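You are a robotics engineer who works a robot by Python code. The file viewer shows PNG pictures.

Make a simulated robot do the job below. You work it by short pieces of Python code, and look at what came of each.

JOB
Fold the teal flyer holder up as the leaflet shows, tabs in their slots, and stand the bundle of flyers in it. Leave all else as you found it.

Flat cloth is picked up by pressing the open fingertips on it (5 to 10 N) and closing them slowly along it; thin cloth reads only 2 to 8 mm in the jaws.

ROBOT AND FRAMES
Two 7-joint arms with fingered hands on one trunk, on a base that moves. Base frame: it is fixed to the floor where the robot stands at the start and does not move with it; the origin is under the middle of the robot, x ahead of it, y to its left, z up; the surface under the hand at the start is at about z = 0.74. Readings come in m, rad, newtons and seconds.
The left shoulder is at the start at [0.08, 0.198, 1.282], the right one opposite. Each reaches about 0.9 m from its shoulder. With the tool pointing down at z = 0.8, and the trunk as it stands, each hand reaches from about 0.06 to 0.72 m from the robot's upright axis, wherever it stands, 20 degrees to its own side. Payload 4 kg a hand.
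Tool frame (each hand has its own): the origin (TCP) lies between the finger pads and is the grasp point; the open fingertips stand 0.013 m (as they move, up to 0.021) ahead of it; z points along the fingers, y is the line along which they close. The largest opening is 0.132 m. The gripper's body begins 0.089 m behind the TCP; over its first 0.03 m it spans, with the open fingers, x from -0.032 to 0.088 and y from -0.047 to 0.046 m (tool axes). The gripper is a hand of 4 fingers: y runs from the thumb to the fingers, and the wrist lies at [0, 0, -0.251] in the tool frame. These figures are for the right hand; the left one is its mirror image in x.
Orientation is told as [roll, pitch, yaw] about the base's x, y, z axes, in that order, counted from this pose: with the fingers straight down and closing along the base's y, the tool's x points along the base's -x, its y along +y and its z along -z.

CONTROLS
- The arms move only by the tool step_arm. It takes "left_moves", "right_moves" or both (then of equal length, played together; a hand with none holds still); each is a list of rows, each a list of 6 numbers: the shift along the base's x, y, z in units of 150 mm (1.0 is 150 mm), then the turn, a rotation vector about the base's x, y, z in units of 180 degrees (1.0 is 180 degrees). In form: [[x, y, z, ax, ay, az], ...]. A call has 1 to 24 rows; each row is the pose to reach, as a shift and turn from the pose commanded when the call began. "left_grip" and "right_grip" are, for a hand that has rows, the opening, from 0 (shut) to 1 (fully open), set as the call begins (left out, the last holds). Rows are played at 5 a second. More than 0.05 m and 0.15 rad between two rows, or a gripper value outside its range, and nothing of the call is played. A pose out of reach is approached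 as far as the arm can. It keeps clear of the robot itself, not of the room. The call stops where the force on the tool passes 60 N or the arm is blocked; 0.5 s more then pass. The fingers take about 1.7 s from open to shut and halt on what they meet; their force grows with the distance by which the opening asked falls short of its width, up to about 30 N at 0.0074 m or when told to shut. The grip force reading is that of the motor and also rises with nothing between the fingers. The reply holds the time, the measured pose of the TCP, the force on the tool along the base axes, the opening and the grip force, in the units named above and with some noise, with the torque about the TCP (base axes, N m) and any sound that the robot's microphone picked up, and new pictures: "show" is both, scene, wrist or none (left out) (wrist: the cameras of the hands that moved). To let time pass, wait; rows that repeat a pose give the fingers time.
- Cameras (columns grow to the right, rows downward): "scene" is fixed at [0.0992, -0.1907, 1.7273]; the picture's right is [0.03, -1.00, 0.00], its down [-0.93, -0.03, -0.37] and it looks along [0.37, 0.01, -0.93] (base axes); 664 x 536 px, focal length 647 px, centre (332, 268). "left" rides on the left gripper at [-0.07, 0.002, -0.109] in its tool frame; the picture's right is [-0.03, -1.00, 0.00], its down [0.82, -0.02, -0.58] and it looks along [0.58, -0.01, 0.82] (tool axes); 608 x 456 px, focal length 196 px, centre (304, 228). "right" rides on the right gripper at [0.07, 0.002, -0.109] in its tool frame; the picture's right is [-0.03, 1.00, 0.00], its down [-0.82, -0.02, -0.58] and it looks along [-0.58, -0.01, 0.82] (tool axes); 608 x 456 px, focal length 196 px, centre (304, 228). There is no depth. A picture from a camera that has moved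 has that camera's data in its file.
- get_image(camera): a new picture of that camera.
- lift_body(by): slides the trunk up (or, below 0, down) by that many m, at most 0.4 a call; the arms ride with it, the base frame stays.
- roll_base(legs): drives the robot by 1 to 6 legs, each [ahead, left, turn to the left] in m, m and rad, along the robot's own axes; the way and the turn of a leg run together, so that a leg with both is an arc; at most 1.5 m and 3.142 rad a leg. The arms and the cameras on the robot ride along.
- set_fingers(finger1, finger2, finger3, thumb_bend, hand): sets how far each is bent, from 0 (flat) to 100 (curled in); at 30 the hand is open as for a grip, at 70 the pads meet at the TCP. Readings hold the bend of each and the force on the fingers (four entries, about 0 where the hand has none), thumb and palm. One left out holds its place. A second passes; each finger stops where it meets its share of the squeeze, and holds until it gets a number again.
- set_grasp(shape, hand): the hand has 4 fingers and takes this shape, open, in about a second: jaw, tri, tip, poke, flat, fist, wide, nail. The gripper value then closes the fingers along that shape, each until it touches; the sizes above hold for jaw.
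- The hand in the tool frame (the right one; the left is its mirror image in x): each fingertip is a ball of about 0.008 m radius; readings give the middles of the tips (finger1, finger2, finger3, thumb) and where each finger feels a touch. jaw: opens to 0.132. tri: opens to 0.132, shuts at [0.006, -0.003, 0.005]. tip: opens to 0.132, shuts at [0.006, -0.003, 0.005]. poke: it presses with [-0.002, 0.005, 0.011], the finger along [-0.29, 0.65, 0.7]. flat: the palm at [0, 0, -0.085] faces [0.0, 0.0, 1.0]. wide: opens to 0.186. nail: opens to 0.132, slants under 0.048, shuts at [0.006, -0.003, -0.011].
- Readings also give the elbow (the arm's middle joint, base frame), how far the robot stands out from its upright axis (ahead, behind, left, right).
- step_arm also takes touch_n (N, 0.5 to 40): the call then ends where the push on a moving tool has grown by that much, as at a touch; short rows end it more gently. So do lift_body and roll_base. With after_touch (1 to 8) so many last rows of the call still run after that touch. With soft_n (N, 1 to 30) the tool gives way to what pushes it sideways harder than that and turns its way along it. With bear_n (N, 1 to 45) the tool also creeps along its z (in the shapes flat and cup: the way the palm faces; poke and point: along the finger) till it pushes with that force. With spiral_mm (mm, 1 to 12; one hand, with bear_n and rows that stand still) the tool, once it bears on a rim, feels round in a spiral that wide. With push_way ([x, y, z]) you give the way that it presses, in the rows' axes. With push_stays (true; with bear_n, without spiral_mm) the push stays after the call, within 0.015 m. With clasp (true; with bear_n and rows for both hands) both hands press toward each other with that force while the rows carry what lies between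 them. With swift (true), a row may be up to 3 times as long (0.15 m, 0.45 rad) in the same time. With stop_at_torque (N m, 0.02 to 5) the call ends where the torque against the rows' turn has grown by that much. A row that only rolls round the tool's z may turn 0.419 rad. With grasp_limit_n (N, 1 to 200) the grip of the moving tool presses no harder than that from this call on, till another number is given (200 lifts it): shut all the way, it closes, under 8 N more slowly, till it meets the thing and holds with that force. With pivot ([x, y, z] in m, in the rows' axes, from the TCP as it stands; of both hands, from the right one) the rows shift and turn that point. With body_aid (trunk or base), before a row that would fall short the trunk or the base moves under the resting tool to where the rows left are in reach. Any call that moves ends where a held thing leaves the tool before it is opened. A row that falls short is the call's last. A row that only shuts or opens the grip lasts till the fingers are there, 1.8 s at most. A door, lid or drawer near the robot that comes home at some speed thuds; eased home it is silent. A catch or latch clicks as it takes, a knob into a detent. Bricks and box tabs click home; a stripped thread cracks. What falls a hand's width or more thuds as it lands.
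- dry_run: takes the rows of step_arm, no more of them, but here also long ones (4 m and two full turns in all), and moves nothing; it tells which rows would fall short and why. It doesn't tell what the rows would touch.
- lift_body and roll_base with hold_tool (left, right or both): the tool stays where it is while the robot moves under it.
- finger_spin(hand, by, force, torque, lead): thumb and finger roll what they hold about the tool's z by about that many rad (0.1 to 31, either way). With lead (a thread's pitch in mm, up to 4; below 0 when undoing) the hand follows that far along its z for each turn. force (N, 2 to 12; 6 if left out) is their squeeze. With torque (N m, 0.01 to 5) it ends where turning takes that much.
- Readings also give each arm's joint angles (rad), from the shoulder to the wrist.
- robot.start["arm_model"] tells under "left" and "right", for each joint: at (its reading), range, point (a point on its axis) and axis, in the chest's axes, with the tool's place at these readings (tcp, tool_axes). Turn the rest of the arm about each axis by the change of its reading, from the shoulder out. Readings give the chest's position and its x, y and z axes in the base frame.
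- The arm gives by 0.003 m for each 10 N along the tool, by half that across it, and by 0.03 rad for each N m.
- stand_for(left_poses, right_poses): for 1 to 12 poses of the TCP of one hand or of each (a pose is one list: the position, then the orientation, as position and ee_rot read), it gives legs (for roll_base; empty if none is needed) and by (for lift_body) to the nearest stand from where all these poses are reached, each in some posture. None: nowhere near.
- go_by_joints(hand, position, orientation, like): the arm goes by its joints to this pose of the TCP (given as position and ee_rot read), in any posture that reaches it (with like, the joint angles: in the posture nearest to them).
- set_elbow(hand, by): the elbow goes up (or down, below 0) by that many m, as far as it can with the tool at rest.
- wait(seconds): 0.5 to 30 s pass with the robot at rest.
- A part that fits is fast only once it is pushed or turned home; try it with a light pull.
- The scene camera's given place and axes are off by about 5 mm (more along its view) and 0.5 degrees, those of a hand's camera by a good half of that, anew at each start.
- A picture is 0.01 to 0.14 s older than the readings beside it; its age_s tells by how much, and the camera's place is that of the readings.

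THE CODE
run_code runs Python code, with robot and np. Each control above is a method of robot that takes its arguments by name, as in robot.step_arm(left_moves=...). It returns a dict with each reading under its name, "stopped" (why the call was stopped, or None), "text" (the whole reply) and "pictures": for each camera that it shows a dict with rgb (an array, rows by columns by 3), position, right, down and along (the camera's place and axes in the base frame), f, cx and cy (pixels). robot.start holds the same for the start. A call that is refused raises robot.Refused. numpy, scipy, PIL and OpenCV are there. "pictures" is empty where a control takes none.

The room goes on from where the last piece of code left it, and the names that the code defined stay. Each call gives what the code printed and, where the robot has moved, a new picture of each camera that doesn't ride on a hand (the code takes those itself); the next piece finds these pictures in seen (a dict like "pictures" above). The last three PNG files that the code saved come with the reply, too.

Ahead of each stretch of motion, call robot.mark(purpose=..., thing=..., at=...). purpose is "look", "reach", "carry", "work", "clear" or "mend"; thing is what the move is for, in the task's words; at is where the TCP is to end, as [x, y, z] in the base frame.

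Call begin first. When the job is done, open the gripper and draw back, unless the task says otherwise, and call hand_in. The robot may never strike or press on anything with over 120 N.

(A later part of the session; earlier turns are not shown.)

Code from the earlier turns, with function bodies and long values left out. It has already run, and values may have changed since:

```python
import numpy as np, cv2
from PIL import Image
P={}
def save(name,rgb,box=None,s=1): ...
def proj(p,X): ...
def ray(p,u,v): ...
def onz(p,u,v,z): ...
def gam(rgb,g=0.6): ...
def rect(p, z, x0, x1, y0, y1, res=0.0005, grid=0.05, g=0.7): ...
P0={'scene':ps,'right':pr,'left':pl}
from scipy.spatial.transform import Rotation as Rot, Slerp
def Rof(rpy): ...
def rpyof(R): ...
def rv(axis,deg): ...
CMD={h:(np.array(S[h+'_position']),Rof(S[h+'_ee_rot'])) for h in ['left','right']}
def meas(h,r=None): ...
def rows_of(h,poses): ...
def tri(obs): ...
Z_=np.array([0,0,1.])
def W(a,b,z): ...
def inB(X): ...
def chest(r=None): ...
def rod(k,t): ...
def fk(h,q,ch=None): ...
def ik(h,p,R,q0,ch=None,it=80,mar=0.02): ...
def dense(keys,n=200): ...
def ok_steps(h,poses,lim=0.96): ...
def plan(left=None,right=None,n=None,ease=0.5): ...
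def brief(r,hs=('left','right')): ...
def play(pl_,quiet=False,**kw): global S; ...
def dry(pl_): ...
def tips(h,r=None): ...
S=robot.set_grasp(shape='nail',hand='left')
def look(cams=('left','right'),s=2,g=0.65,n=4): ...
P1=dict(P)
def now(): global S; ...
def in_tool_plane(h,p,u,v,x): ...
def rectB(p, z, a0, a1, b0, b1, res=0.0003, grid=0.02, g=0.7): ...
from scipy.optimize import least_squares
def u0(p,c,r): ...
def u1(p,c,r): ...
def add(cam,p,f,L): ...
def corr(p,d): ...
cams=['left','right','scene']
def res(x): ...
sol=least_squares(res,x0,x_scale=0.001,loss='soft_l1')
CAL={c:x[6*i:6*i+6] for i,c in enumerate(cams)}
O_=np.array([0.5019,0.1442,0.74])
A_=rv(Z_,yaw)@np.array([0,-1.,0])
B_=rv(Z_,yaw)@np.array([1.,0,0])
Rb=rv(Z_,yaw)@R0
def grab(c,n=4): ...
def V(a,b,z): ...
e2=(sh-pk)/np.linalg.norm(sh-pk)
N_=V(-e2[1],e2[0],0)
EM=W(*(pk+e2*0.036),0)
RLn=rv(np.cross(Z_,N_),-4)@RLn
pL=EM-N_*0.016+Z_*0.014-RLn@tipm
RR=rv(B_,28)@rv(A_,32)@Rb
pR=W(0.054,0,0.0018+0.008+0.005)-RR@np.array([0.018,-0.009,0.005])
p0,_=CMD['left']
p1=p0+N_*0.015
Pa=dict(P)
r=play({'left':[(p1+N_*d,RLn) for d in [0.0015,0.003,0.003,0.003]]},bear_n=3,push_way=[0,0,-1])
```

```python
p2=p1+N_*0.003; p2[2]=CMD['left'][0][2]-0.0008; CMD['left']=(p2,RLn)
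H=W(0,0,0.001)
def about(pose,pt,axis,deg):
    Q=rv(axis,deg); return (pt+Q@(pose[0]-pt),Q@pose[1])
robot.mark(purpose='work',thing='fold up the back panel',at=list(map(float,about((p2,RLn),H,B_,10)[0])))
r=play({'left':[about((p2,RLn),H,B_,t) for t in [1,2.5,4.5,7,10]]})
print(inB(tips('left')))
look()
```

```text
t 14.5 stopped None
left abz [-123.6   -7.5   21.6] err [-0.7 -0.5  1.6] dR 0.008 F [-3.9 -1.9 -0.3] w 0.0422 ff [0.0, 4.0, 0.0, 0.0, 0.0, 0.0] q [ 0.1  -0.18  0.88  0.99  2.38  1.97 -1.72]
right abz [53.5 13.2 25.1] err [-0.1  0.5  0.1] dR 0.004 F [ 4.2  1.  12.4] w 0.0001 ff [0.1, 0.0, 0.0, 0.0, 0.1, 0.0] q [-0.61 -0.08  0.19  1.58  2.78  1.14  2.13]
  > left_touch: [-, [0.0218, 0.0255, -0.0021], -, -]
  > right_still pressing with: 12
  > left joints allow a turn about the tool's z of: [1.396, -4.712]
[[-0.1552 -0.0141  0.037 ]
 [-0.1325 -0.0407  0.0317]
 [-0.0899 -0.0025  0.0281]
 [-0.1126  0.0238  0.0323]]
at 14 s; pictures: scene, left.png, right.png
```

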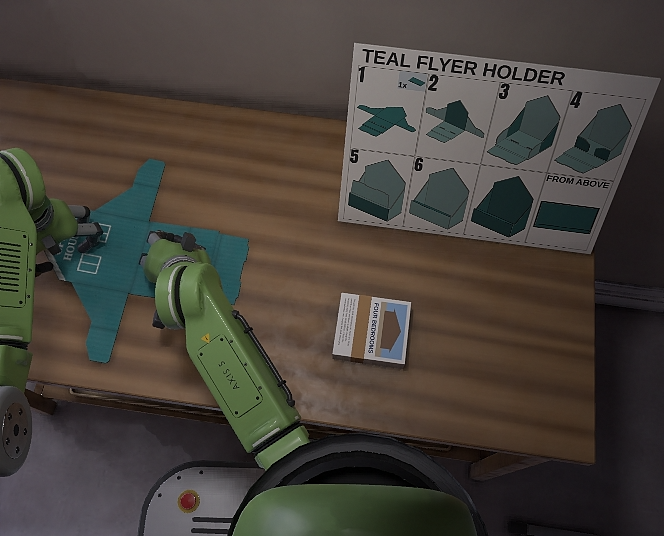

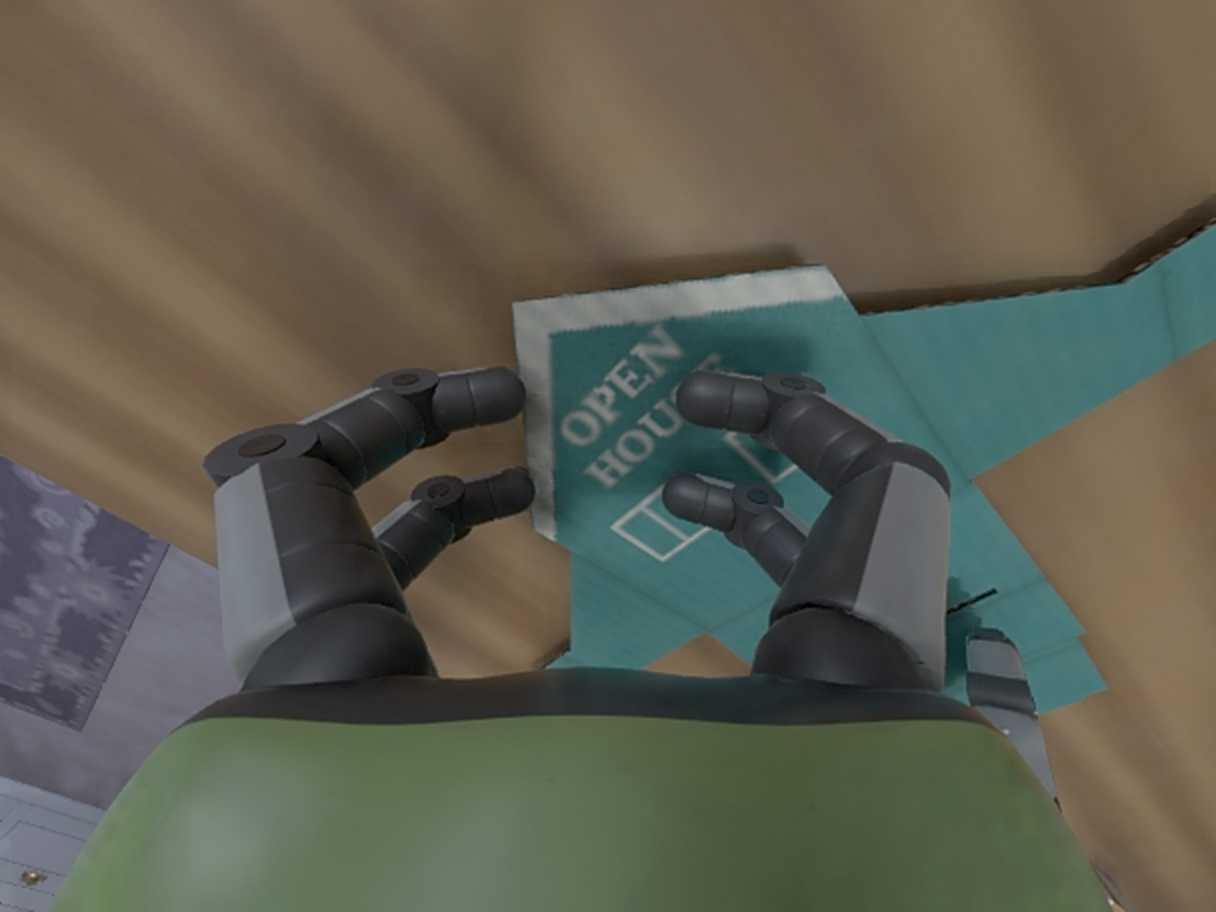

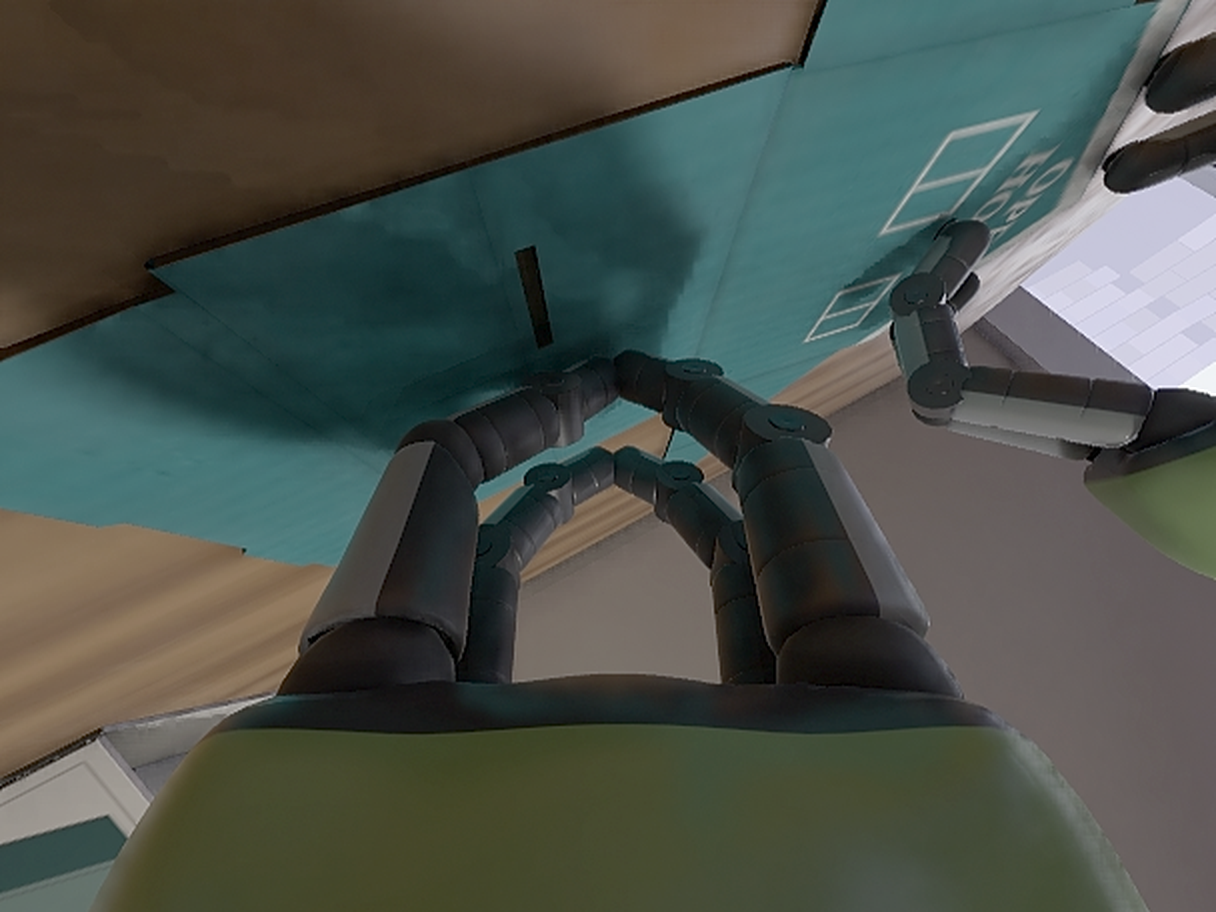

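```python
Q0={c:corr(P0[c],CAL[c]) for c in P0}; Q1={c:corr(P1[c],CAL[c]) for c in P1}
Image.fromarray(rectB(Q1['right'],0.0018,0.04,0.19,-0.08,0.08,0.00015,0.01)).save('a.png')
Image.fromarray(np.hstack([rectB(Q0['left'],0.0018,-0.13,0.02,-0.195,-0.045,0.0002,0.01),rectB(Q0['left'],0.0018,0.04,0.19,-0.08,0.07,0.0002,0.01)])).save('b.png')
```

```text
at 14 s; pictures: a.png, b.png
```

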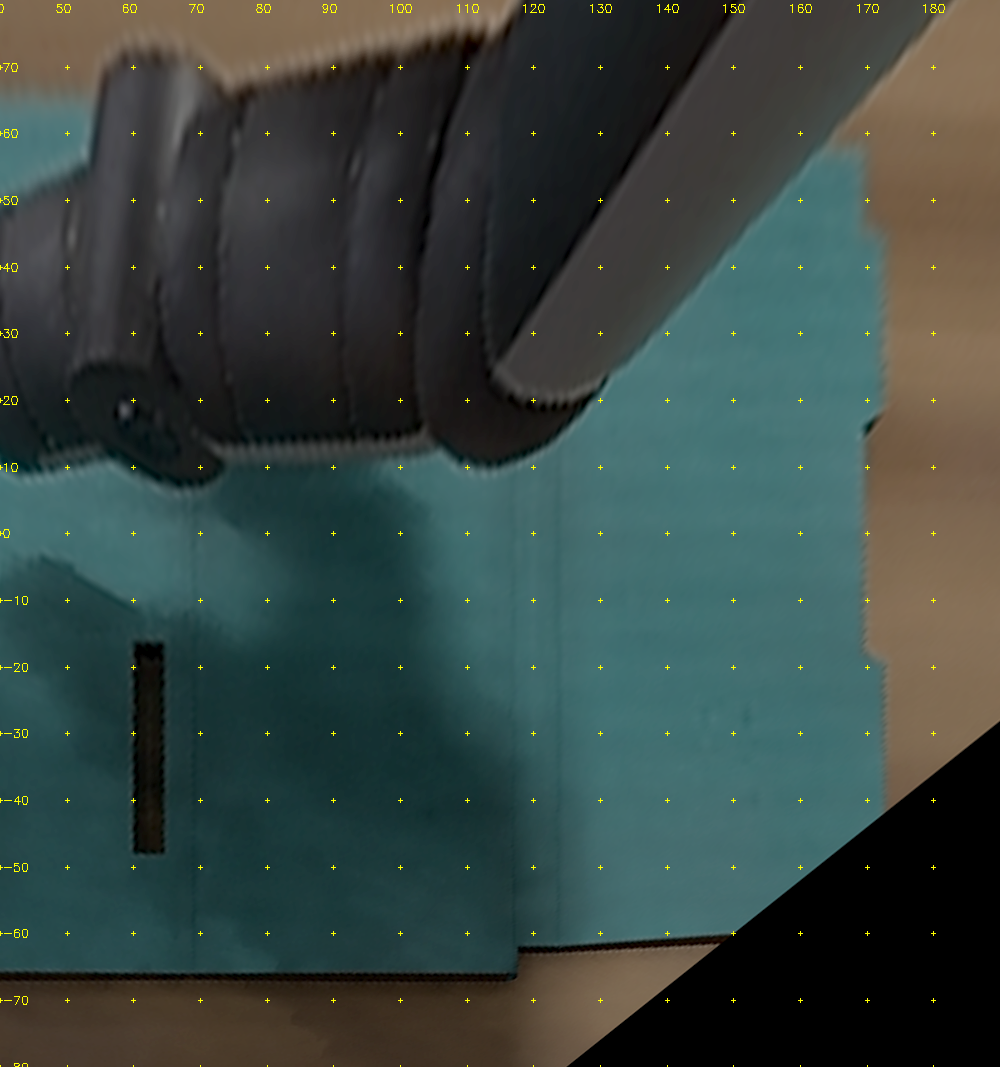

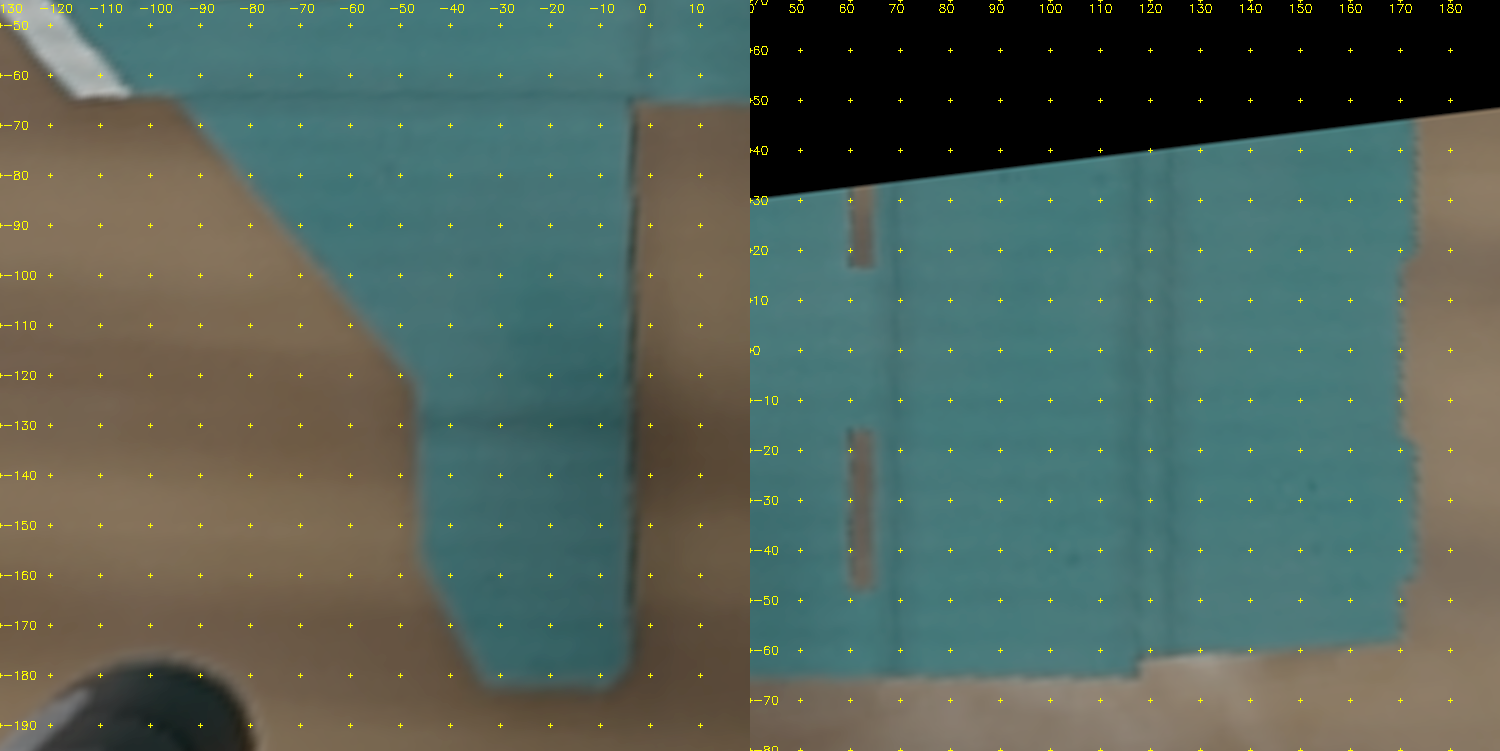

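```python
mm=0.001
def mir(L): return [(a,-b) for a,b in L]
side=[(-3,64.2),(-95,64.2),(-46.5,122),(-46,129.8),(-3.5,129.8)]
ear=[(-3.5,129.8),(-46,129.8),(-45.5,156),(-32.5,182.5),(-8,182.5),(-4,178)]
slot=[(60,16.3),(64.6,16.3),(64.6,48),(60,48)]; win=[(-92,13),(-62,13),(-62,43),(-92,43)]
PAN={'floor':[[(0,-65.7),(69.2,-65.7),(69.2,65.7),(0,65.7)],slot,mir(slot)],
 'back':[[(0,-64.2),(-114.4,-64.2),(-170.3,0),(-114.4,64.2),(0,64.2)],win,mir(win)],
 'sF':[side],'sN':[mir(side)],'eF':[ear],'eN':[mir(ear)],
 'front':[[(69.2,-65.7),(117.3,-65.7),(117.3,65.7),(69.2,65.7)]],
 'rim':[[(117.3,-62),(123.8,-61.5),(123.8,61.5),(117.3,62)]],
 'inner':[[(123.8,-61.5),(170,-58.3),(170,-46),(173,-44),(173,-20),(170,-18),(170,18),(173,20),(173,44),(170,46),(170,58.3),(123.8,61.5)]]}
HING={'back':('floor',(0,0),(0,1,0)),'sF':('back',(0,64.2),(1,0,0)),'sN':('back',(0,-64.2),(-1,0,0)),'eF':('sF',(0,129.8),(1,0,0)),'eN':('sN',(0,-129.8),(-1,0,0)),
 'front':('floor',(69.2,0),(0,-1,0)),'rim':('front',(117.3,0),(0,-1,0)),'inner':('rim',(123.8,0),(0,-1,0))}
ST=dict(da=0.,db=0.,dz=0.,dyaw=0.,pitch=0.,roll=0.,back=10.,sF=0.,sN=0.,eF=0.,eN=0.,front=0.,rim=0.,inner=0.)
def frames(st):
    Rw=np.array([A_,B_,Z_]).T
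    R=Rw@rv([0,0,1],st['dyaw'])@rv([0,1,0],st['pitch'])@rv([1,0,0],st['roll']); t=W(st['da']*mm,st['db']*mm,0.0009+st['dz']*mm)
    F={'floor':(R,t)}
    for k,(par,pt,ax) in HING.items():
        Rp,tp=F[par]; c=np.array([pt[0],pt[1],0])*mm; Q=rv(ax,st[k]); F[k]=(Rp@Q,tp+Rp@(c-Q@c))
    return F
def mp(F,k,a,b,n=0.): R,t=F[k]; return t+R@np.array([a,b,n])*mm
def overlay(p,st,s=2,g=0.6,box=None):
    im=cv2.resize(gam(p['rgb'],g),None,fx=s,fy=s,interpolation=cv2.INTER_CUBIC); F=frames(st)
    for k in PAN:
        for poly in PAN[k]:
            X=np.array([mp(F,k,a,b,0.) for a,b in poly])
            for i in range(len(X)):
                seg=np.linspace(X[i],X[(i+1)%len(X)],12); seg=seg[(seg-p['position'])@p['along']>0.01]
                if len(seg)>1: cv2.polylines(im,[np.int32((proj(p,seg)*s-0.5)*16)],False,(255,60,60),1,cv2.LINE_AA,4)
    if box: im=im[box[1]*s:box[3]*s,box[0]*s:box[2]*s]
    return im
def fit(obs,keys,st=None,s=2,prior=None):
    st=dict(st or ST)
    def f(x):
        d=dict(st);d.update(zip(keys,x));F=frames(d)
        out=[proj(P[c],mp(F,k,a,b,0.))-np.array([u,v])/s for c,k,a,b,u,v in obs]
        return np.r_[np.ravel(out),0.01*(x-np.array([st[k] for k in keys]))]
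    so=least_squares(f,[st[k] for k in keys],loss='soft_l1'); st.update(zip(keys,map(float,so.x)))
    print({k:round(st[k],1) for k in keys},'res',np.round(so.fun[:2*len(obs)],1)); return st
ST=fit([('right','floor',0,-65.7,797,66),('right','front',117.3,-65.7,148,264),('right','floor',62.3,-48,526,248),('right','floor',62.3,-16.3,543,346),
 ('left','back',-170.3,0,514,302),('left','back',-114.4,64.2,826,265),('left','back',-114.4,-64.2,536,530),('left','floor',0,65.7,973,480),('left','front',117.3,65.7,1084,633)],['da','db','dyaw','back'])
for c in ['left','right']: Image.fromarray(overlay(P[c],ST)).save(c+'.png')
print(inB(tips('left')))
```

```text
{'da': -1.1, 'db': 2.3, 'dyaw': -1.7, 'back': 8.9} res [-2.9 -0.5  0.6  0.6 -0.4 -0.9  1.4 -0.7  0.8  0.2  0.8  1.1 -0.5 -1.5 -0.6  0.8 -1.3 -2.1]
[[-0.1552 -0.0141  0.037 ]
 [-0.1325 -0.0407  0.0317]
 [-0.0899 -0.0025  0.0281]
 [-0.1126  0.0238  0.0323]]
at 14 s; pictures: left.png, right.png
```

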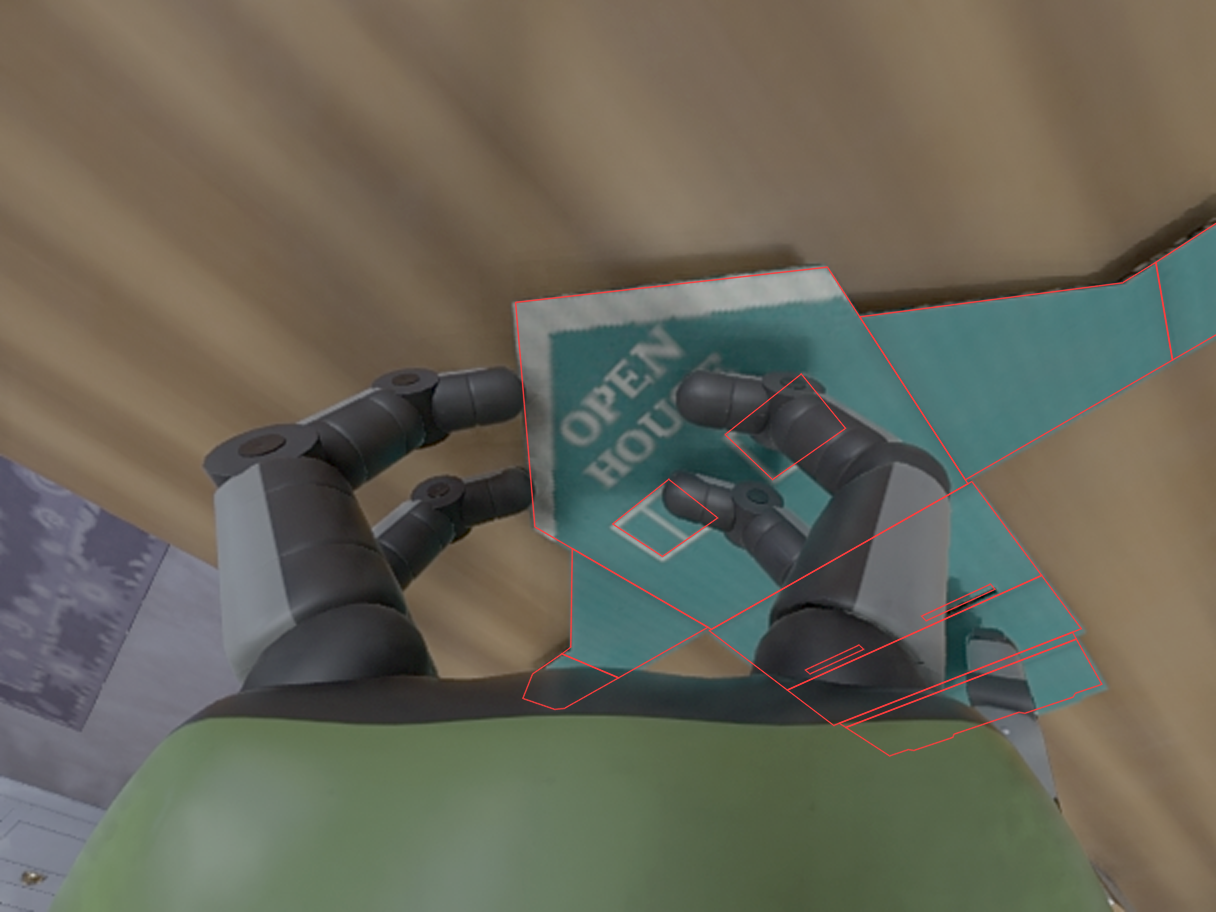

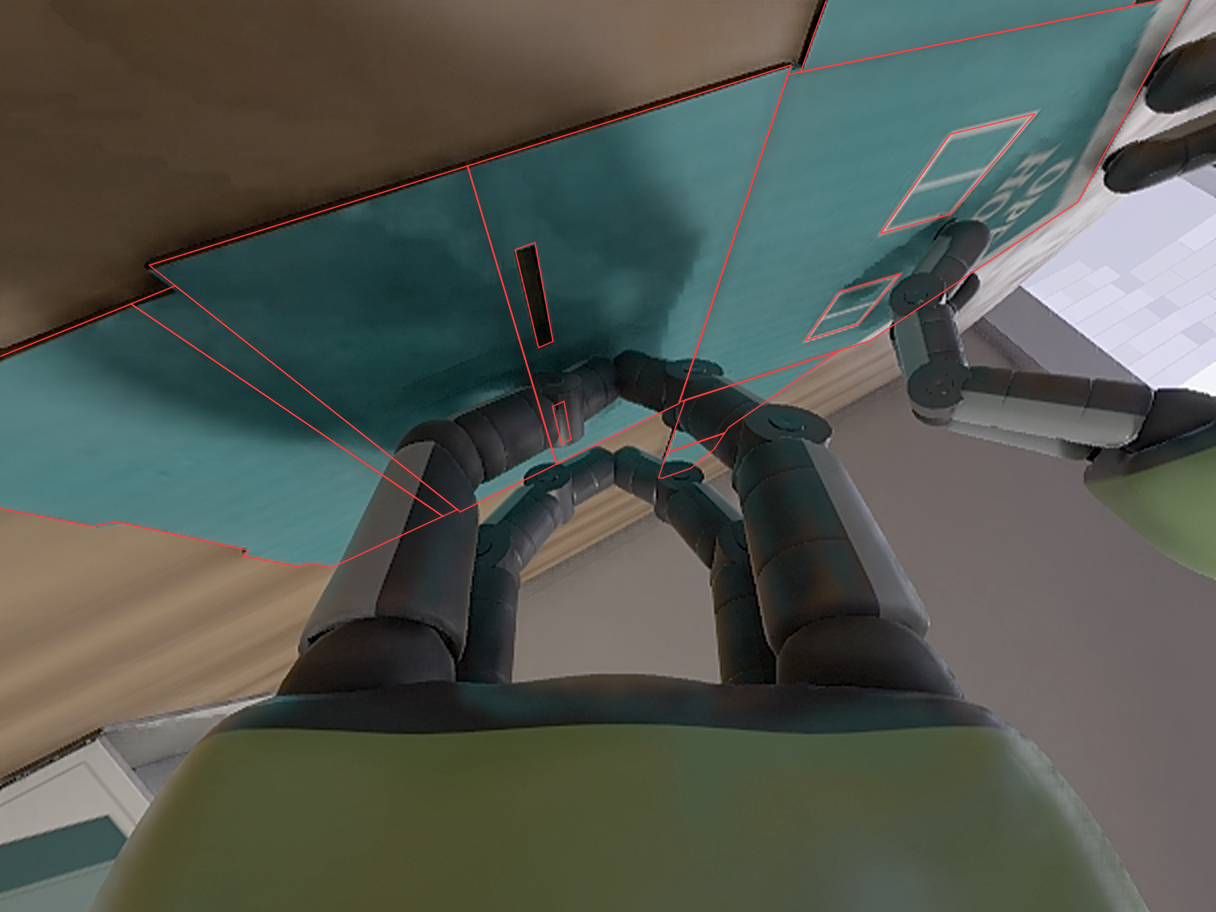

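```python
F=frames(ST); Hh=mp(F,'floor',0,0); Bh=F['floor'][0][:,1]
pc,Rc=CMD['left']
piv=pc+Rc@np.array([0.0,0.0255,-0.003]); Ex=Rc[:,0]
def arcL(dth,dph):
    q=about((pc,Rc),piv,Ex,dph); return about(q,Hh,Bh,dth)
for sg in (1,-1): print(sg,inB(O_+arcL(56,sg*50)[1][:,2]))
sg=1 if (arcL(56,50)[1][:,2]@A_)>(arcL(56,-50)[1][:,2]@A_) else -1
ths=np.array([2,5.5,10,15,20.5,26,31.5,37,42.5,47.5,51.5,54.5,56])
pp={'left':[arcL(t,sg*t*52/56) for t in ths]}
print(ok_steps('left',pp['left']),inB(pp['left'][-1][0]),inB(pp['left'][-1][0]-0.251*pp['left'][-1][1][:,2]),inB(meas('right')[0]-0.251*meas('right')[1][:,2]))
dry(pp)
```

```text
1 [-0.2813  0.5546 -0.7831]
-1 [-0.8615 -0.4662  0.2011]
True [-0.0374 -0.0155  0.1267] [ 0.025  -0.158   0.3237] [ 0.1537 -0.1204  0.2124]
every row is in reach
left fingertips at the last pose, as now bent (base frame): [[0.49, 0.212, 0.887], [0.463, 0.205, 0.864], [0.478, 0.149, 0.863], [0.505, 0.156, 0.885]]
at 14 s; pictures: scene
```

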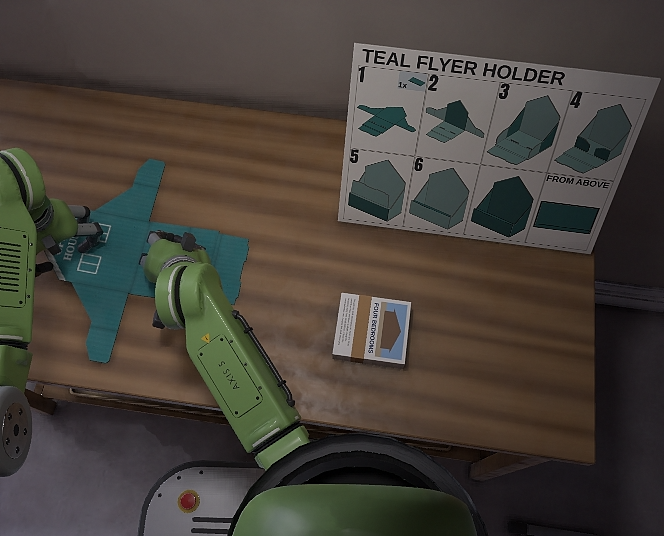

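```python
def tp(h,p,st,u,v,x):
    t,R=meas(h,st); o=R.T@(p['position']-t); d=R.T@ray(p,u/2,v/2); return o+d*(x-o[0])/d[0]
print('open',[tp('left',Q0['left'],robot.start,*k) for k in [(290,440,-0.029),(328,372,-0.027),(365,370,-0.018)]],[tp('right',Q0['right'],robot.start,*k) for k in [(918,443,0.029),(880,376,0.027),(845,372,0.018)]])
print('nail',[tp('left',P['left'],S,*k) for k in [(262,445,-0.029),(404,379,-0.027),(498,394,-0.018)]])
print('shut',[tp('right',P['right'],S,*k) for k in [(787,423,0.029),(694,369,0.027),(638,374,0.018)]])
def hand_spheres(h,p,R,w,shape='jaw'):
    ty=w/2+0.008; tz=0.005 if (shape!='nail' or w>0.06) else -0.011
    if tz>0: pip=np.array([0.036+0.42*(ty-0.008),-0.046-0.1*(ty-0.008)]); dip=np.array([0.024+0.78*(ty-0.008),-0.014-0.05*(ty-0.008)])
    else: pip=np.array([ty+0.033,-0.052]); dip=np.array([ty+0.021,-0.02])
    L=[];sx=1 if h=='right' else -1
    for x in (-0.018,0.018):
        for sy in (1,-1):
            ch=[(np.array([0.033,-0.1]),0.013),(pip,0.012),(dip,0.0105),(np.array([ty,tz]),0.008)]
            for (a,ra),(b,rb),n in zip(ch,ch[1:],(6,4,4)):
                for s in np.linspace(0,1,n+1)[1:]: q=a+(b-a)*s; L.append([x,sy*q[0],q[1],ra+(rb-ra)*s])
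    for z in (-0.105,-0.125):
        for x in (-0.015,0.015):
            for y in (-0.027,0,0.027): L.append([x,y,z,0.021])
    L+=[[0,0,-0.15,0.038],[0,0,-0.18,0.04],[0,0,-0.215,0.05],[0,0,-0.251,0.062],[sx*0.072,0,-0.113,0.02],[sx*0.05,0,-0.125,0.015],[-sx*0.045,0,-0.15,0.02]]
    L=np.array(L); return p+L[:,:3]@R.T,L[:,3]
def hh(a,b):
    d=np.linalg.norm(a[0][:,None]-b[0][None],axis=2)-a[1][:,None]-b[1][None]; return d.min()
from matplotlib.path import Path as _P
```

```text
open [array([-0.029 ,  0.0574, -0.0529]), array([-0.027 ,  0.0709, -0.0185]), array([-0.018 ,  0.0754,  0.0035])] [array([ 0.029 ,  0.0588, -0.047 ]), array([ 0.027 ,  0.0725, -0.0112]), array([0.018 , 0.0777, 0.0125])]
nail [array([-0.029 ,  0.0628, -0.0511]), array([-0.027 ,  0.0515, -0.018 ]), array([-0.018 ,  0.0314, -0.0078])]
shut [array([ 0.029 ,  0.0379, -0.0383]), array([ 0.027 ,  0.0247, -0.0035]), array([0.018 , 0.0099, 0.0147])]
Traceback (most recent call last):
  File "code19", line 24, in <module>
    from matplotlib.path import Path as _P
ModuleNotFoundError: No module named 'matplotlib'
at 14 s; pictures: none, as the robot has not moved
```

```python
TOBS=[]
for h,uvs in [('left',[(365,369),(398,464),(798,471),(832,379)]),('right',[(843,372),(813,468),(414,473),(381,382)])]:
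    p,R=meas(h,robot.start); sx=1 if h=='right' else -1
    for loc,uv in zip([(0.018,0.074),(-0.018,0.074),(-0.018,-0.074),(0.018,-0.074)],uvs):
        TOBS.append((h,P0[h],p+R@np.array([sx*loc[0],loc[1],0.005]),np.array(uv)/2))
def res2(x):
    d={c:x[6*i:6*i+6] for i,c in enumerate(cams)}
    return np.r_[res(x),np.ravel([(proj(corr(p,d[h]),X)-uv)/1.0 for h,p,X,uv in TOBS]),(x[20]-0.7417)/0.0005]
sol2=least_squares(res2,sol.x,x_scale=0.001,loss='soft_l1');x=sol2.x
print(np.round(sol2.fun[-17:],1),np.sqrt(np.mean(sol2.fun[:94]**2)),np.sqrt(np.mean(sol.fun[:94]**2)));print(x[:18].reshape(3,6));print(x[18:22])
def panel_pts(st,keys=None,step=5):
    F=frames(st);out={}
    for k in (keys or PAN):
        poly=np.array(PAN[k][0],np.float32); lo=poly.min(0);hi=poly.max(0)
        g=[(a,b) for a in np.arange(lo[0],hi[0],step) for b in np.arange(lo[1],hi[1],step) if cv2.pointPolygonTest(poly,(float(a),float(b)),False)>=0]
        for i in range(len(poly)):
            n=int(np.linalg.norm(poly[i]-poly[i-1])/3)+2; g+=list(np.linspace(poly[i-1],poly[i],n))
        g=np.array(g); R,t=F[k]; out[k]=t+np.c_[g,np.zeros(len(g))]*mm@R.T
    return out
def hp(hs,st,keys=None):
    return {k:round(float((np.linalg.norm(hs[0][:,None]-X[None],axis=2)-hs[1][:,None]).min()*1000-0.9),1) for k,X in panel_pts(st,keys).items()}
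Rs=hand_spheres('right',*meas('right'),0)
print([round(hh(hand_spheres('left',*q,0.042,'nail'),Rs),3) for q in pp['left']])
```

```text
[ 2.3  0.5  1.7 -1.3 -0.7 -1.8 -1.1 -0.1  1.8  2.1  0.9 -0.2  0.6  1.3 -0.2  2.4  1.2] 0.7195183174510373 0.6074416252529162
[[ 0.0021  0.0021 -0.0025 -0.0011  0.0041  0.0034]
 [-0.0015  0.0009 -0.0034 -0.0001  0.0014 -0.002 ]
 [-0.0026 -0.0016  0.0011  0.0002 -0.003   0.0022]]
[ 0.5035  0.1436  0.7423 -5.5244]
[np.float64(0.076), np.float64(0.074), np.float64(0.07), np.float64(0.064), np.float64(0.059), np.float64(0.055), np.float64(0.05), np.float64(0.045), np.float64(0.038), np.float64(0.029), np.float64(0.022), np.float64(0.018), np.float64(0.015)]
at 14 s; pictures: none, as the robot has not moved
```

```python
CAL={c:0.5*(sol.x[6*i:6*i+6]+sol2.x[6*i:6*i+6]) for i,c in enumerate(cams)}
pw=rv(Bh,38)@(0.88*A_+0.47*B_)
robot.mark(purpose='work',thing='fold up the back panel',at=list(map(float,pp['left'][-1][0])))
r=play(pp,bear_n=3.5,push_way=list(map(float,pw)))
print(inB(tips('left')),inB(pp['left'][-1][0]))
look()
```

```text
t 17.5 stopped None
left abz [-28.3  -9.9 120.7] err [0. 0. 0.] dR 0.000 F [-0.5 -0.1 -0.4] w 0.0422 ff [0.0, 0.0, 0.0, 0.1, 0.1, 0.1] q [-0.27 -0.67  0.95  1.62  2.31  1.58 -1.54]
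right abz [53.2 13.  23.6] err [-0.4  0.3 -1.4] dR 0.004 F [ 2.   0.9 12.1] w 0.0001 ff [0.0, 0.0, 0.0, 0.0, 0.0, 0.0] q [-0.61 -0.08  0.19  1.58  2.78  1.13  2.13]
  > right_still pressing with: 12
  > left joints allow a turn about the tool's z of: [1.571, -4.538]
[[-0.057  -0.014   0.1417]
 [-0.048  -0.0399  0.1202]
 [ 0.0051 -0.0186  0.1172]
 [-0.0021  0.0076  0.1392]] [-0.0374 -0.0155  0.1267]
at 17 s; pictures: scene, left.png, right.png
```

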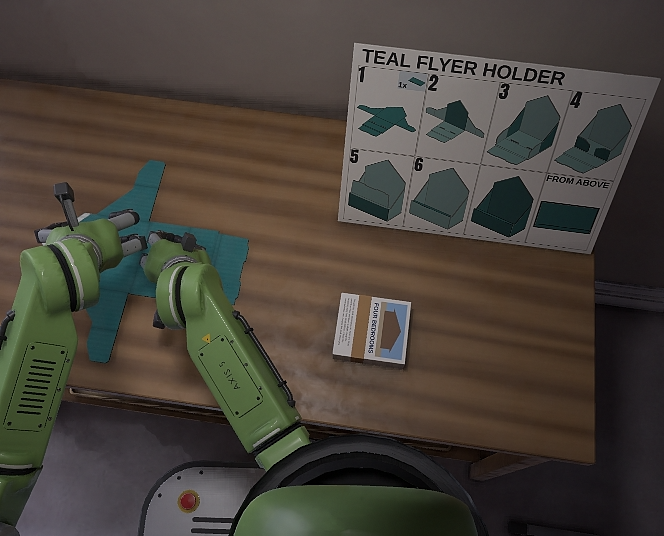

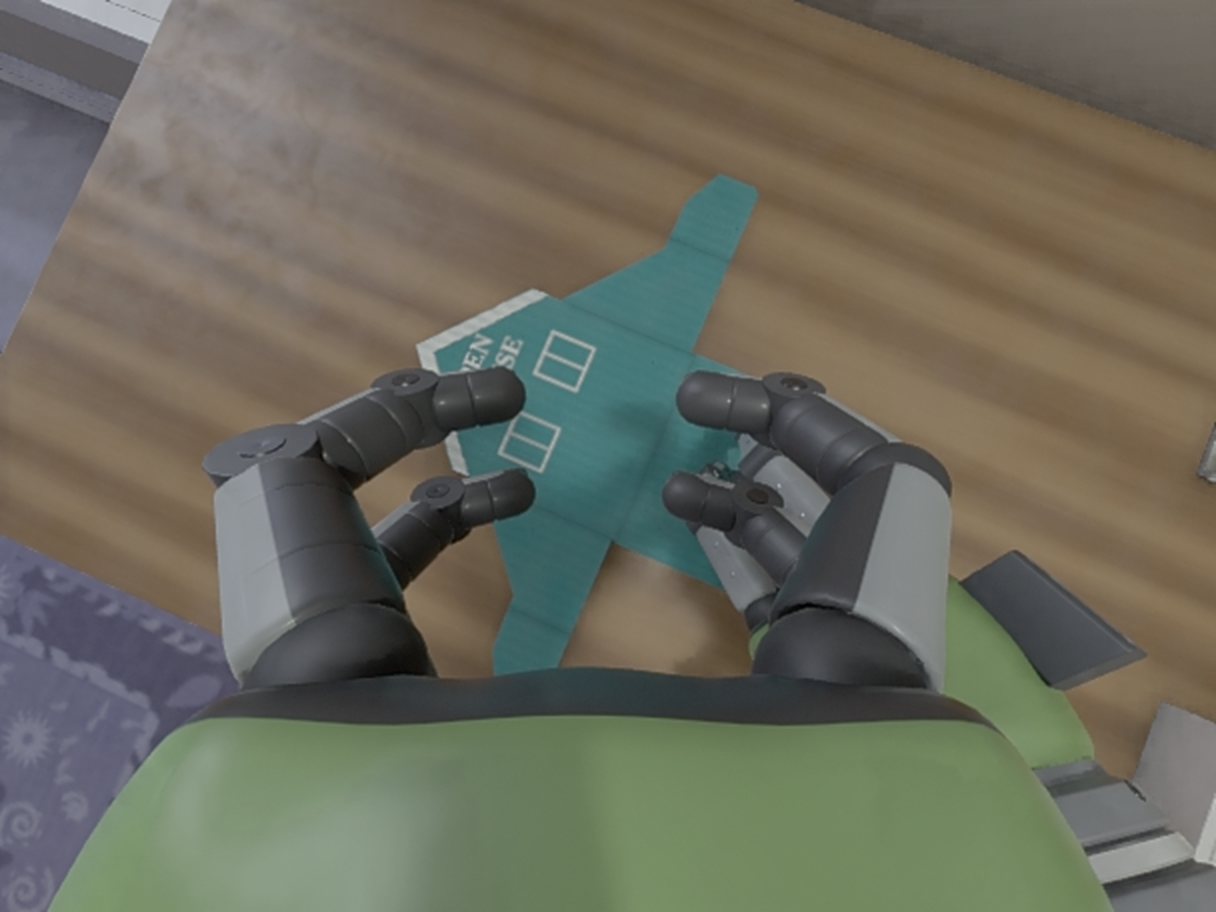

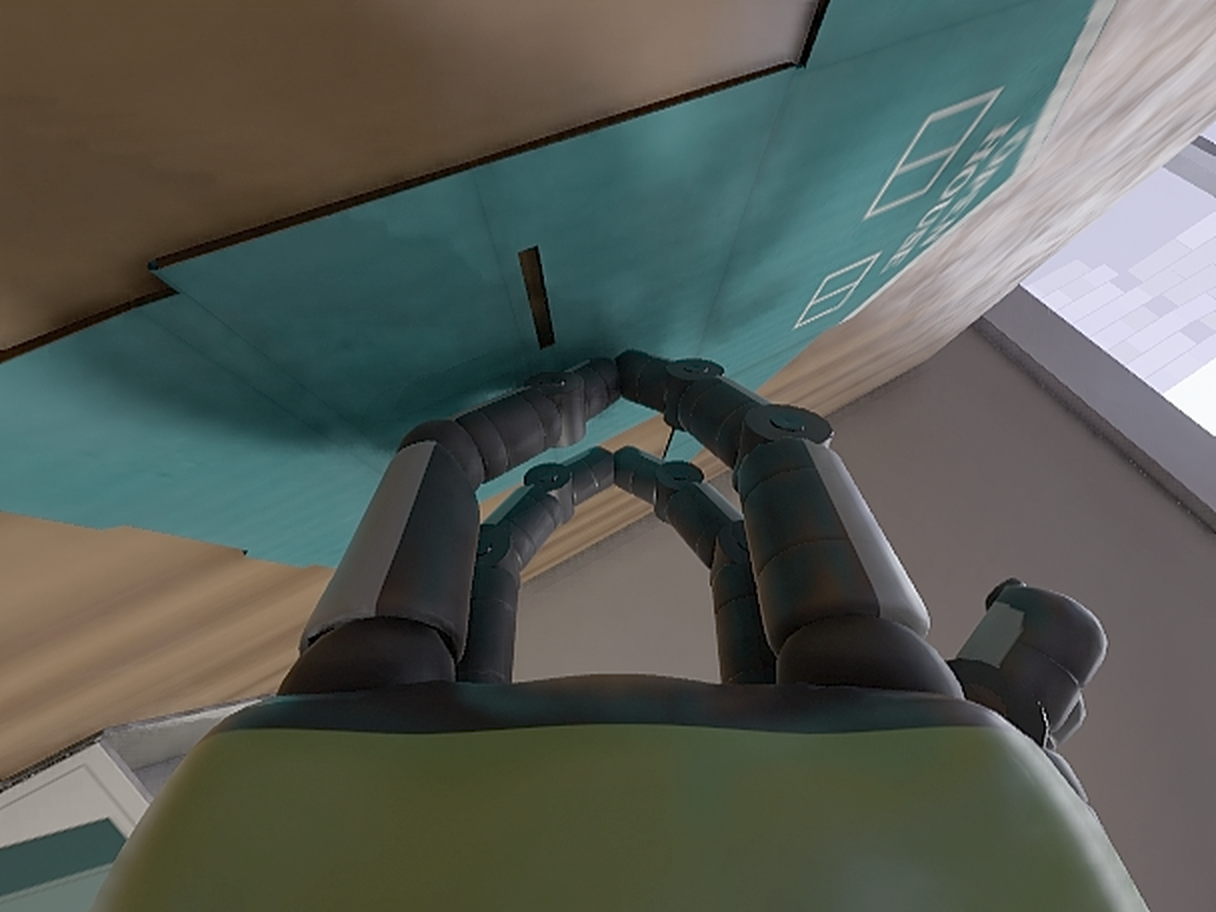

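```python
print(r['text'])
ST=fit([('right','floor',0,-65.7,797,66),('right','front',117.3,-65.7,151,264),('right','floor',62.3,-48,529,250),('right','floor',62.3,-16.3,546,347),
 ('right','back',-92.5,-43.5,1001,88),('right','back',-61.5,-12.5,866,217),('right','back',-61.5,43.5,796,328),
 ('left','back',-170.3,0,416,346),('left','back',-114.4,64.2,533,289),('left','back',-114.4,-64.2,455,470),('left','floor',0,65.7,697,354),('left','floor',0,-65.7,615,541)],['da','db','dyaw','back'])
P['scene']=grab('scene')
for c in ['left','right']: Image.fromarray(overlay(P[c],ST)).save(c+'.png')
```

```text
time: 17.5
left_position: [0.4948, 0.1733, 0.8607]
left_ee_rot: [0.055, -0.664, 0.229]
left_contact_force: [-0.1, 0.5, -0.4]
left_torque: [0.0, 0.03, 0.01]
left_gripper_width: 0.0422
left_finger_force: 0.0
left_shape: nail
left_bend: [61.0, 61.0, 61.0, 44.0]
left_finger forces: [0.0, 0.0, 0.0, 0.1, 0.1, 0.1]
left_fingertips: [[-0.0172, 0.0292, -0.0116], [0.0177, 0.029, -0.0116], [0.0171, -0.0283, -0.0105], [-0.0179, -0.0298, -0.0112]]
left_joint angles: [-0.269, -0.67, 0.946, 1.618, 2.311, 1.585, -1.538]
left_elbow: [0.056, 0.2039, 0.996]
right_position: [0.5096, 0.09, 0.7636]
right_ee_rot: [0.567, -0.487, -0.387]
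right_contact_force: [0.7, -2.1, 12.1]
right_still pressing with: 12
right_torque: [0.08, 0.13, 0.03]
right_gripper_width: 0.0001
right_finger_force: 10.1
right_shape: jaw
right_bend: [70.0, 71.0, 71.0, 71.0]
right_finger forces: [0.0, 0.0, 0.0, 0.0, 0.0, 0.0]
right_fingertips: [[0.0179, 0.0069, 0.0057], [-0.0178, 0.0068, 0.0057], [-0.0183, -0.005, 0.0051], [0.0166, -0.003, 0.0037]]
right_joint angles: [-0.611, -0.075, 0.19, 1.581, 2.782, 1.133, 2.129]
right_elbow: [0.1151, -0.1708, 0.9456]
left joints allow a turn about the tool's z of: [1.571, -4.538]
trunk travel left (down, up): [-0.691, 0.149]
robot x, y, heading: [-0.0007, 0.0005, 0.001]
stands out: [0.541, 0.275, 0.292, 0.292]
chest position: [-0.0006, -0.0002, 1.2797]
chest axes: [[1.0, 0.0, 0.0], [0.0, 1.0, 0.0001], [0.0, -0.0001, 1.0]]
{'da': -0.2, 'db': 3.5, 'dyaw': -1.6, 'back': 0.8} res [-4.3 -0.9  0.7  0.2 -2.2 -2.5 -0.3 -2.  -0.5 -0.3 -2.7  0.5 -1.9 -0.5 -1.7 -1.3 -0.7 -1.2 -2.2 -0.5 -0.6 -0.5 -0.1  1. ]
at 17 s; pictures: left.png, right.png
```

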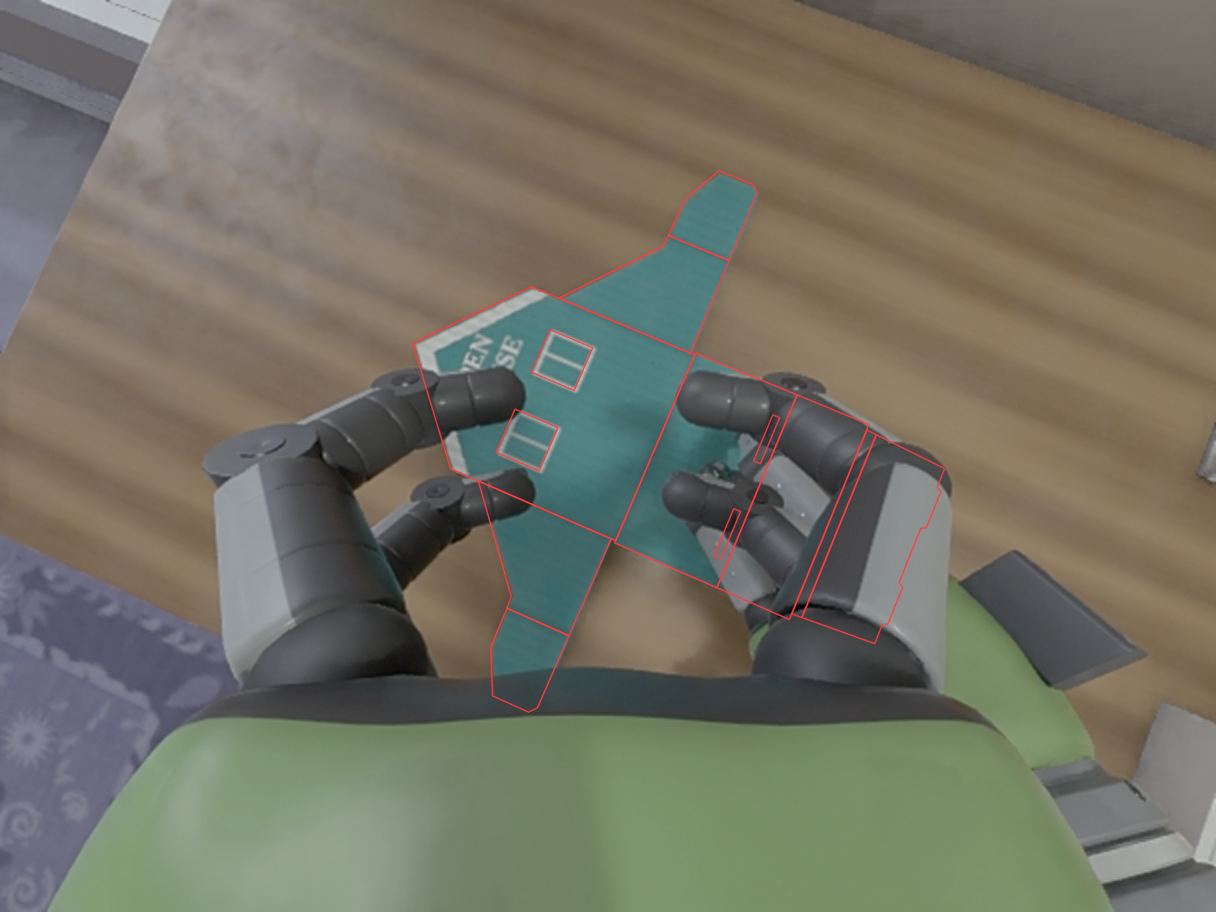

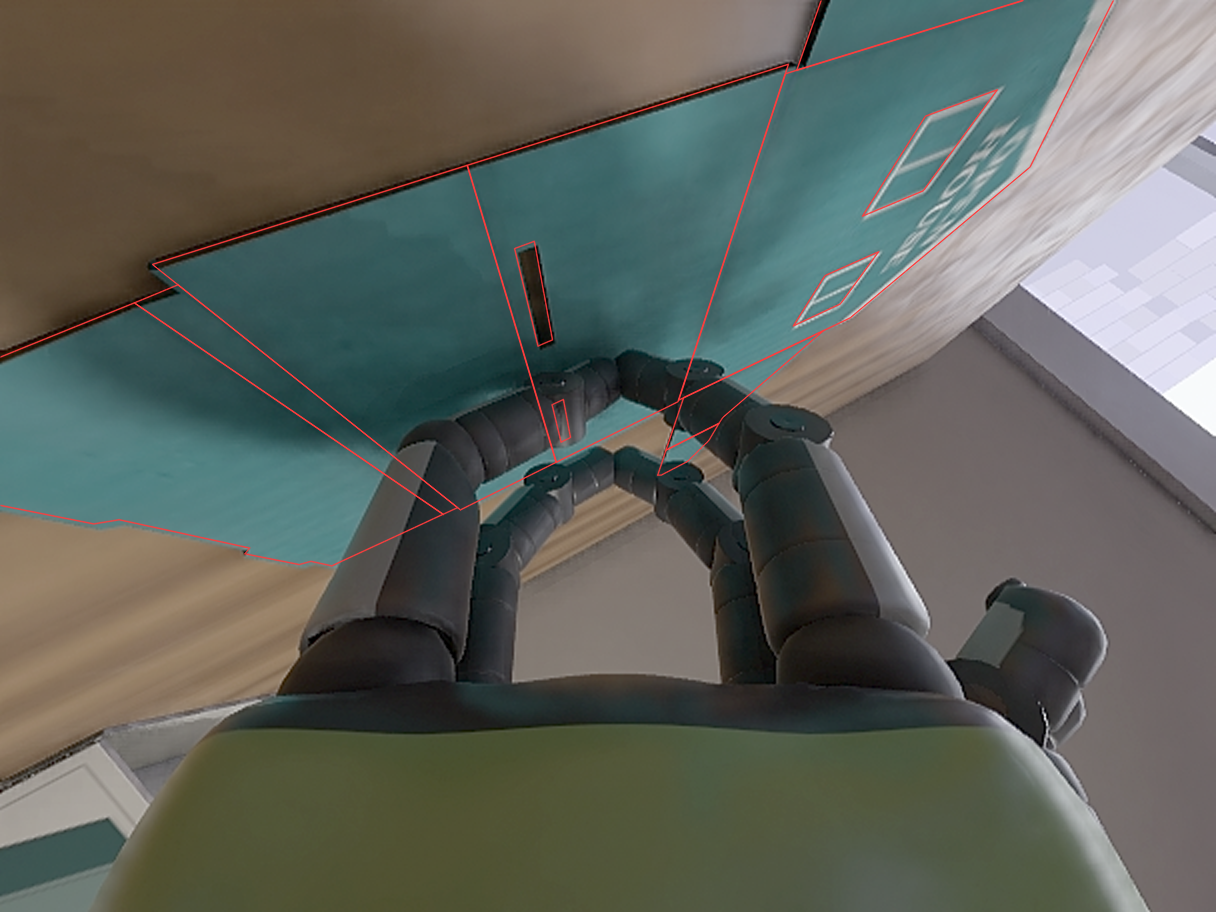

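```python
ST.update(da=-0.7,db=2.9,dyaw=-1.65,back=0)
F=frames(ST); Hh=mp(F,'floor',0,0); Ah,Bh=F['floor'][0][:,0],F['floor'][0][:,1]
E_=e2[0]*Ah+e2[1]*Bh; N_=-e2[1]*Ah+e2[0]*Bh
EM=mp(F,'back',-170.3,0)+E_*0.034; EM[2]=0.7395
ang=np.degrees(np.arctan2(N_@B_,N_@A_))+3
RLn=rv(np.cross(Z_,N_),-3.5)@rv(Z_,ang)@Rb
tip2=np.array([0.018,0.029,-0.0113])
C2=EM+E_*0.018
pL=C2-N_*0.012+Z_*(0.0083+0.003)-RLn@tip2
print(inB(pL),[ (pL+RLn@np.array([x,0.029,-0.0113])-EM)@N_ for x in (-0.018,0.018)])
pc,Rc=CMD['left']
pp=plan(left=[(pL+Z_*0.045+N_*0.012,Slerp([0,1],Rot.from_matrix([Rc,RLn]))(0.85).as_matrix()),(pL,RLn)],n=10,ease=0.8)
print(len(pp['left']),min(min(hp(hand_spheres('left',*q,0.042,'nail'),ST,['back']).values()) for q in pp['left']))
robot.mark(purpose='mend',thing='roof edge of the back panel',at=list(map(float,pL)))
r=play(pp)
print(inB(tips('left')),(tips('left')[:2]-EM)@N_)
p0=pL-Z_*0.0025
r=play({'left':[(p0,RLn),(p0,RLn),(p0+N_*0.002,RLn),(p0+N_*0.005,RLn),(p0+N_*0.008,RLn),(p0+N_*0.010,RLn),(p0+N_*0.010,RLn),(p0+N_*0.010,RLn)]},bear_n=3,push_way=[0,0,-1])
print(inB(tips('left')),(tips('left')[:2]-EM)@N_,r['left_fingertips'])
look(('left',))
```

```text
[-0.1374 -0.0067  0.0012] [np.float64(-0.013880580208851639), np.float64(-0.012000000000000026)]
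10 4.3
t 20.4 stopped None
left abz [-137.7   -5.7    1.8] err [-0.3  1.1  0.6] dR 0.004 F [ 0.1  0.4 -0.3] w 0.0422 ff [0.0, 0.0, 0.0, 0.0, 0.1, 0.1] q [ 0.23 -0.09  0.81  0.91  2.56  1.96 -1.79]
right abz [52.9 13.  23.6] err [-0.7  0.2 -1.4] dR 0.003 F [ 3.4  0.6 12.5] w 0.0001 ff [0.0, 0.1, 0.1, 0.0, 0.0, 0.1] q [-0.61 -0.08  0.19  1.58  2.78  1.14  2.13]
  > right_still pressing with: 12
  > left joints allow a turn about the tool's z of: [1.222, -4.887]
[[-0.1714 -0.0131  0.0115]
 [-0.1477 -0.0388  0.0115]
 [-0.1058  0.0003  0.0141]
 [-0.1284  0.0271  0.0149]] [-0.0136 -0.0116]
t 22.3 stopped None
left abz [-130.1   -1.1   -0.5] err [0. 0. 0.] dR 0.000 F [-2.  -1.6  4.5] w 0.0423 ff [1.5, 3.9, 0.0, 0.0, 0.0, 0.0] q [ 0.21 -0.07  0.8   0.9   2.56  1.95 -1.77]
right abz [52.8 13.  23.6] err [-0.8  0.2 -1.4] dR 0.003 F [ 2.9  0.9 11.6] w 0.0001 ff [0.0, 0.0, 0.0, 0.0, 0.0, 0.0] q [-0.61 -0.08  0.19  1.58  2.78  1.14  2.13]
  > left_mean force: [-2.02, 1.76, 4.64]
  > left_touch: [[-0.0176, 0.0251, -0.0017], [0.019, 0.0263, -0.0023], -, -]
  > right_mean force: [0.17, -3.79, 11.31]
  > right_still pressing with: 12
  > left joints allow a turn about the tool's z of: [1.222, -4.712]
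[[-0.1645 -0.0076  0.007 ]
 [-0.1409 -0.0357  0.0081]
 [-0.0975  0.0054  0.0098]
 [-0.1208  0.0317  0.0125]] [-0.0048 -0.0044] [[-0.0184, 0.0292, -0.0093], [0.0182, 0.0307, -0.0105], [0.0172, -0.029, -0.0086], [-0.0179, -0.0298, -0.0112]]
at 22 s; pictures: scene, left.png
```

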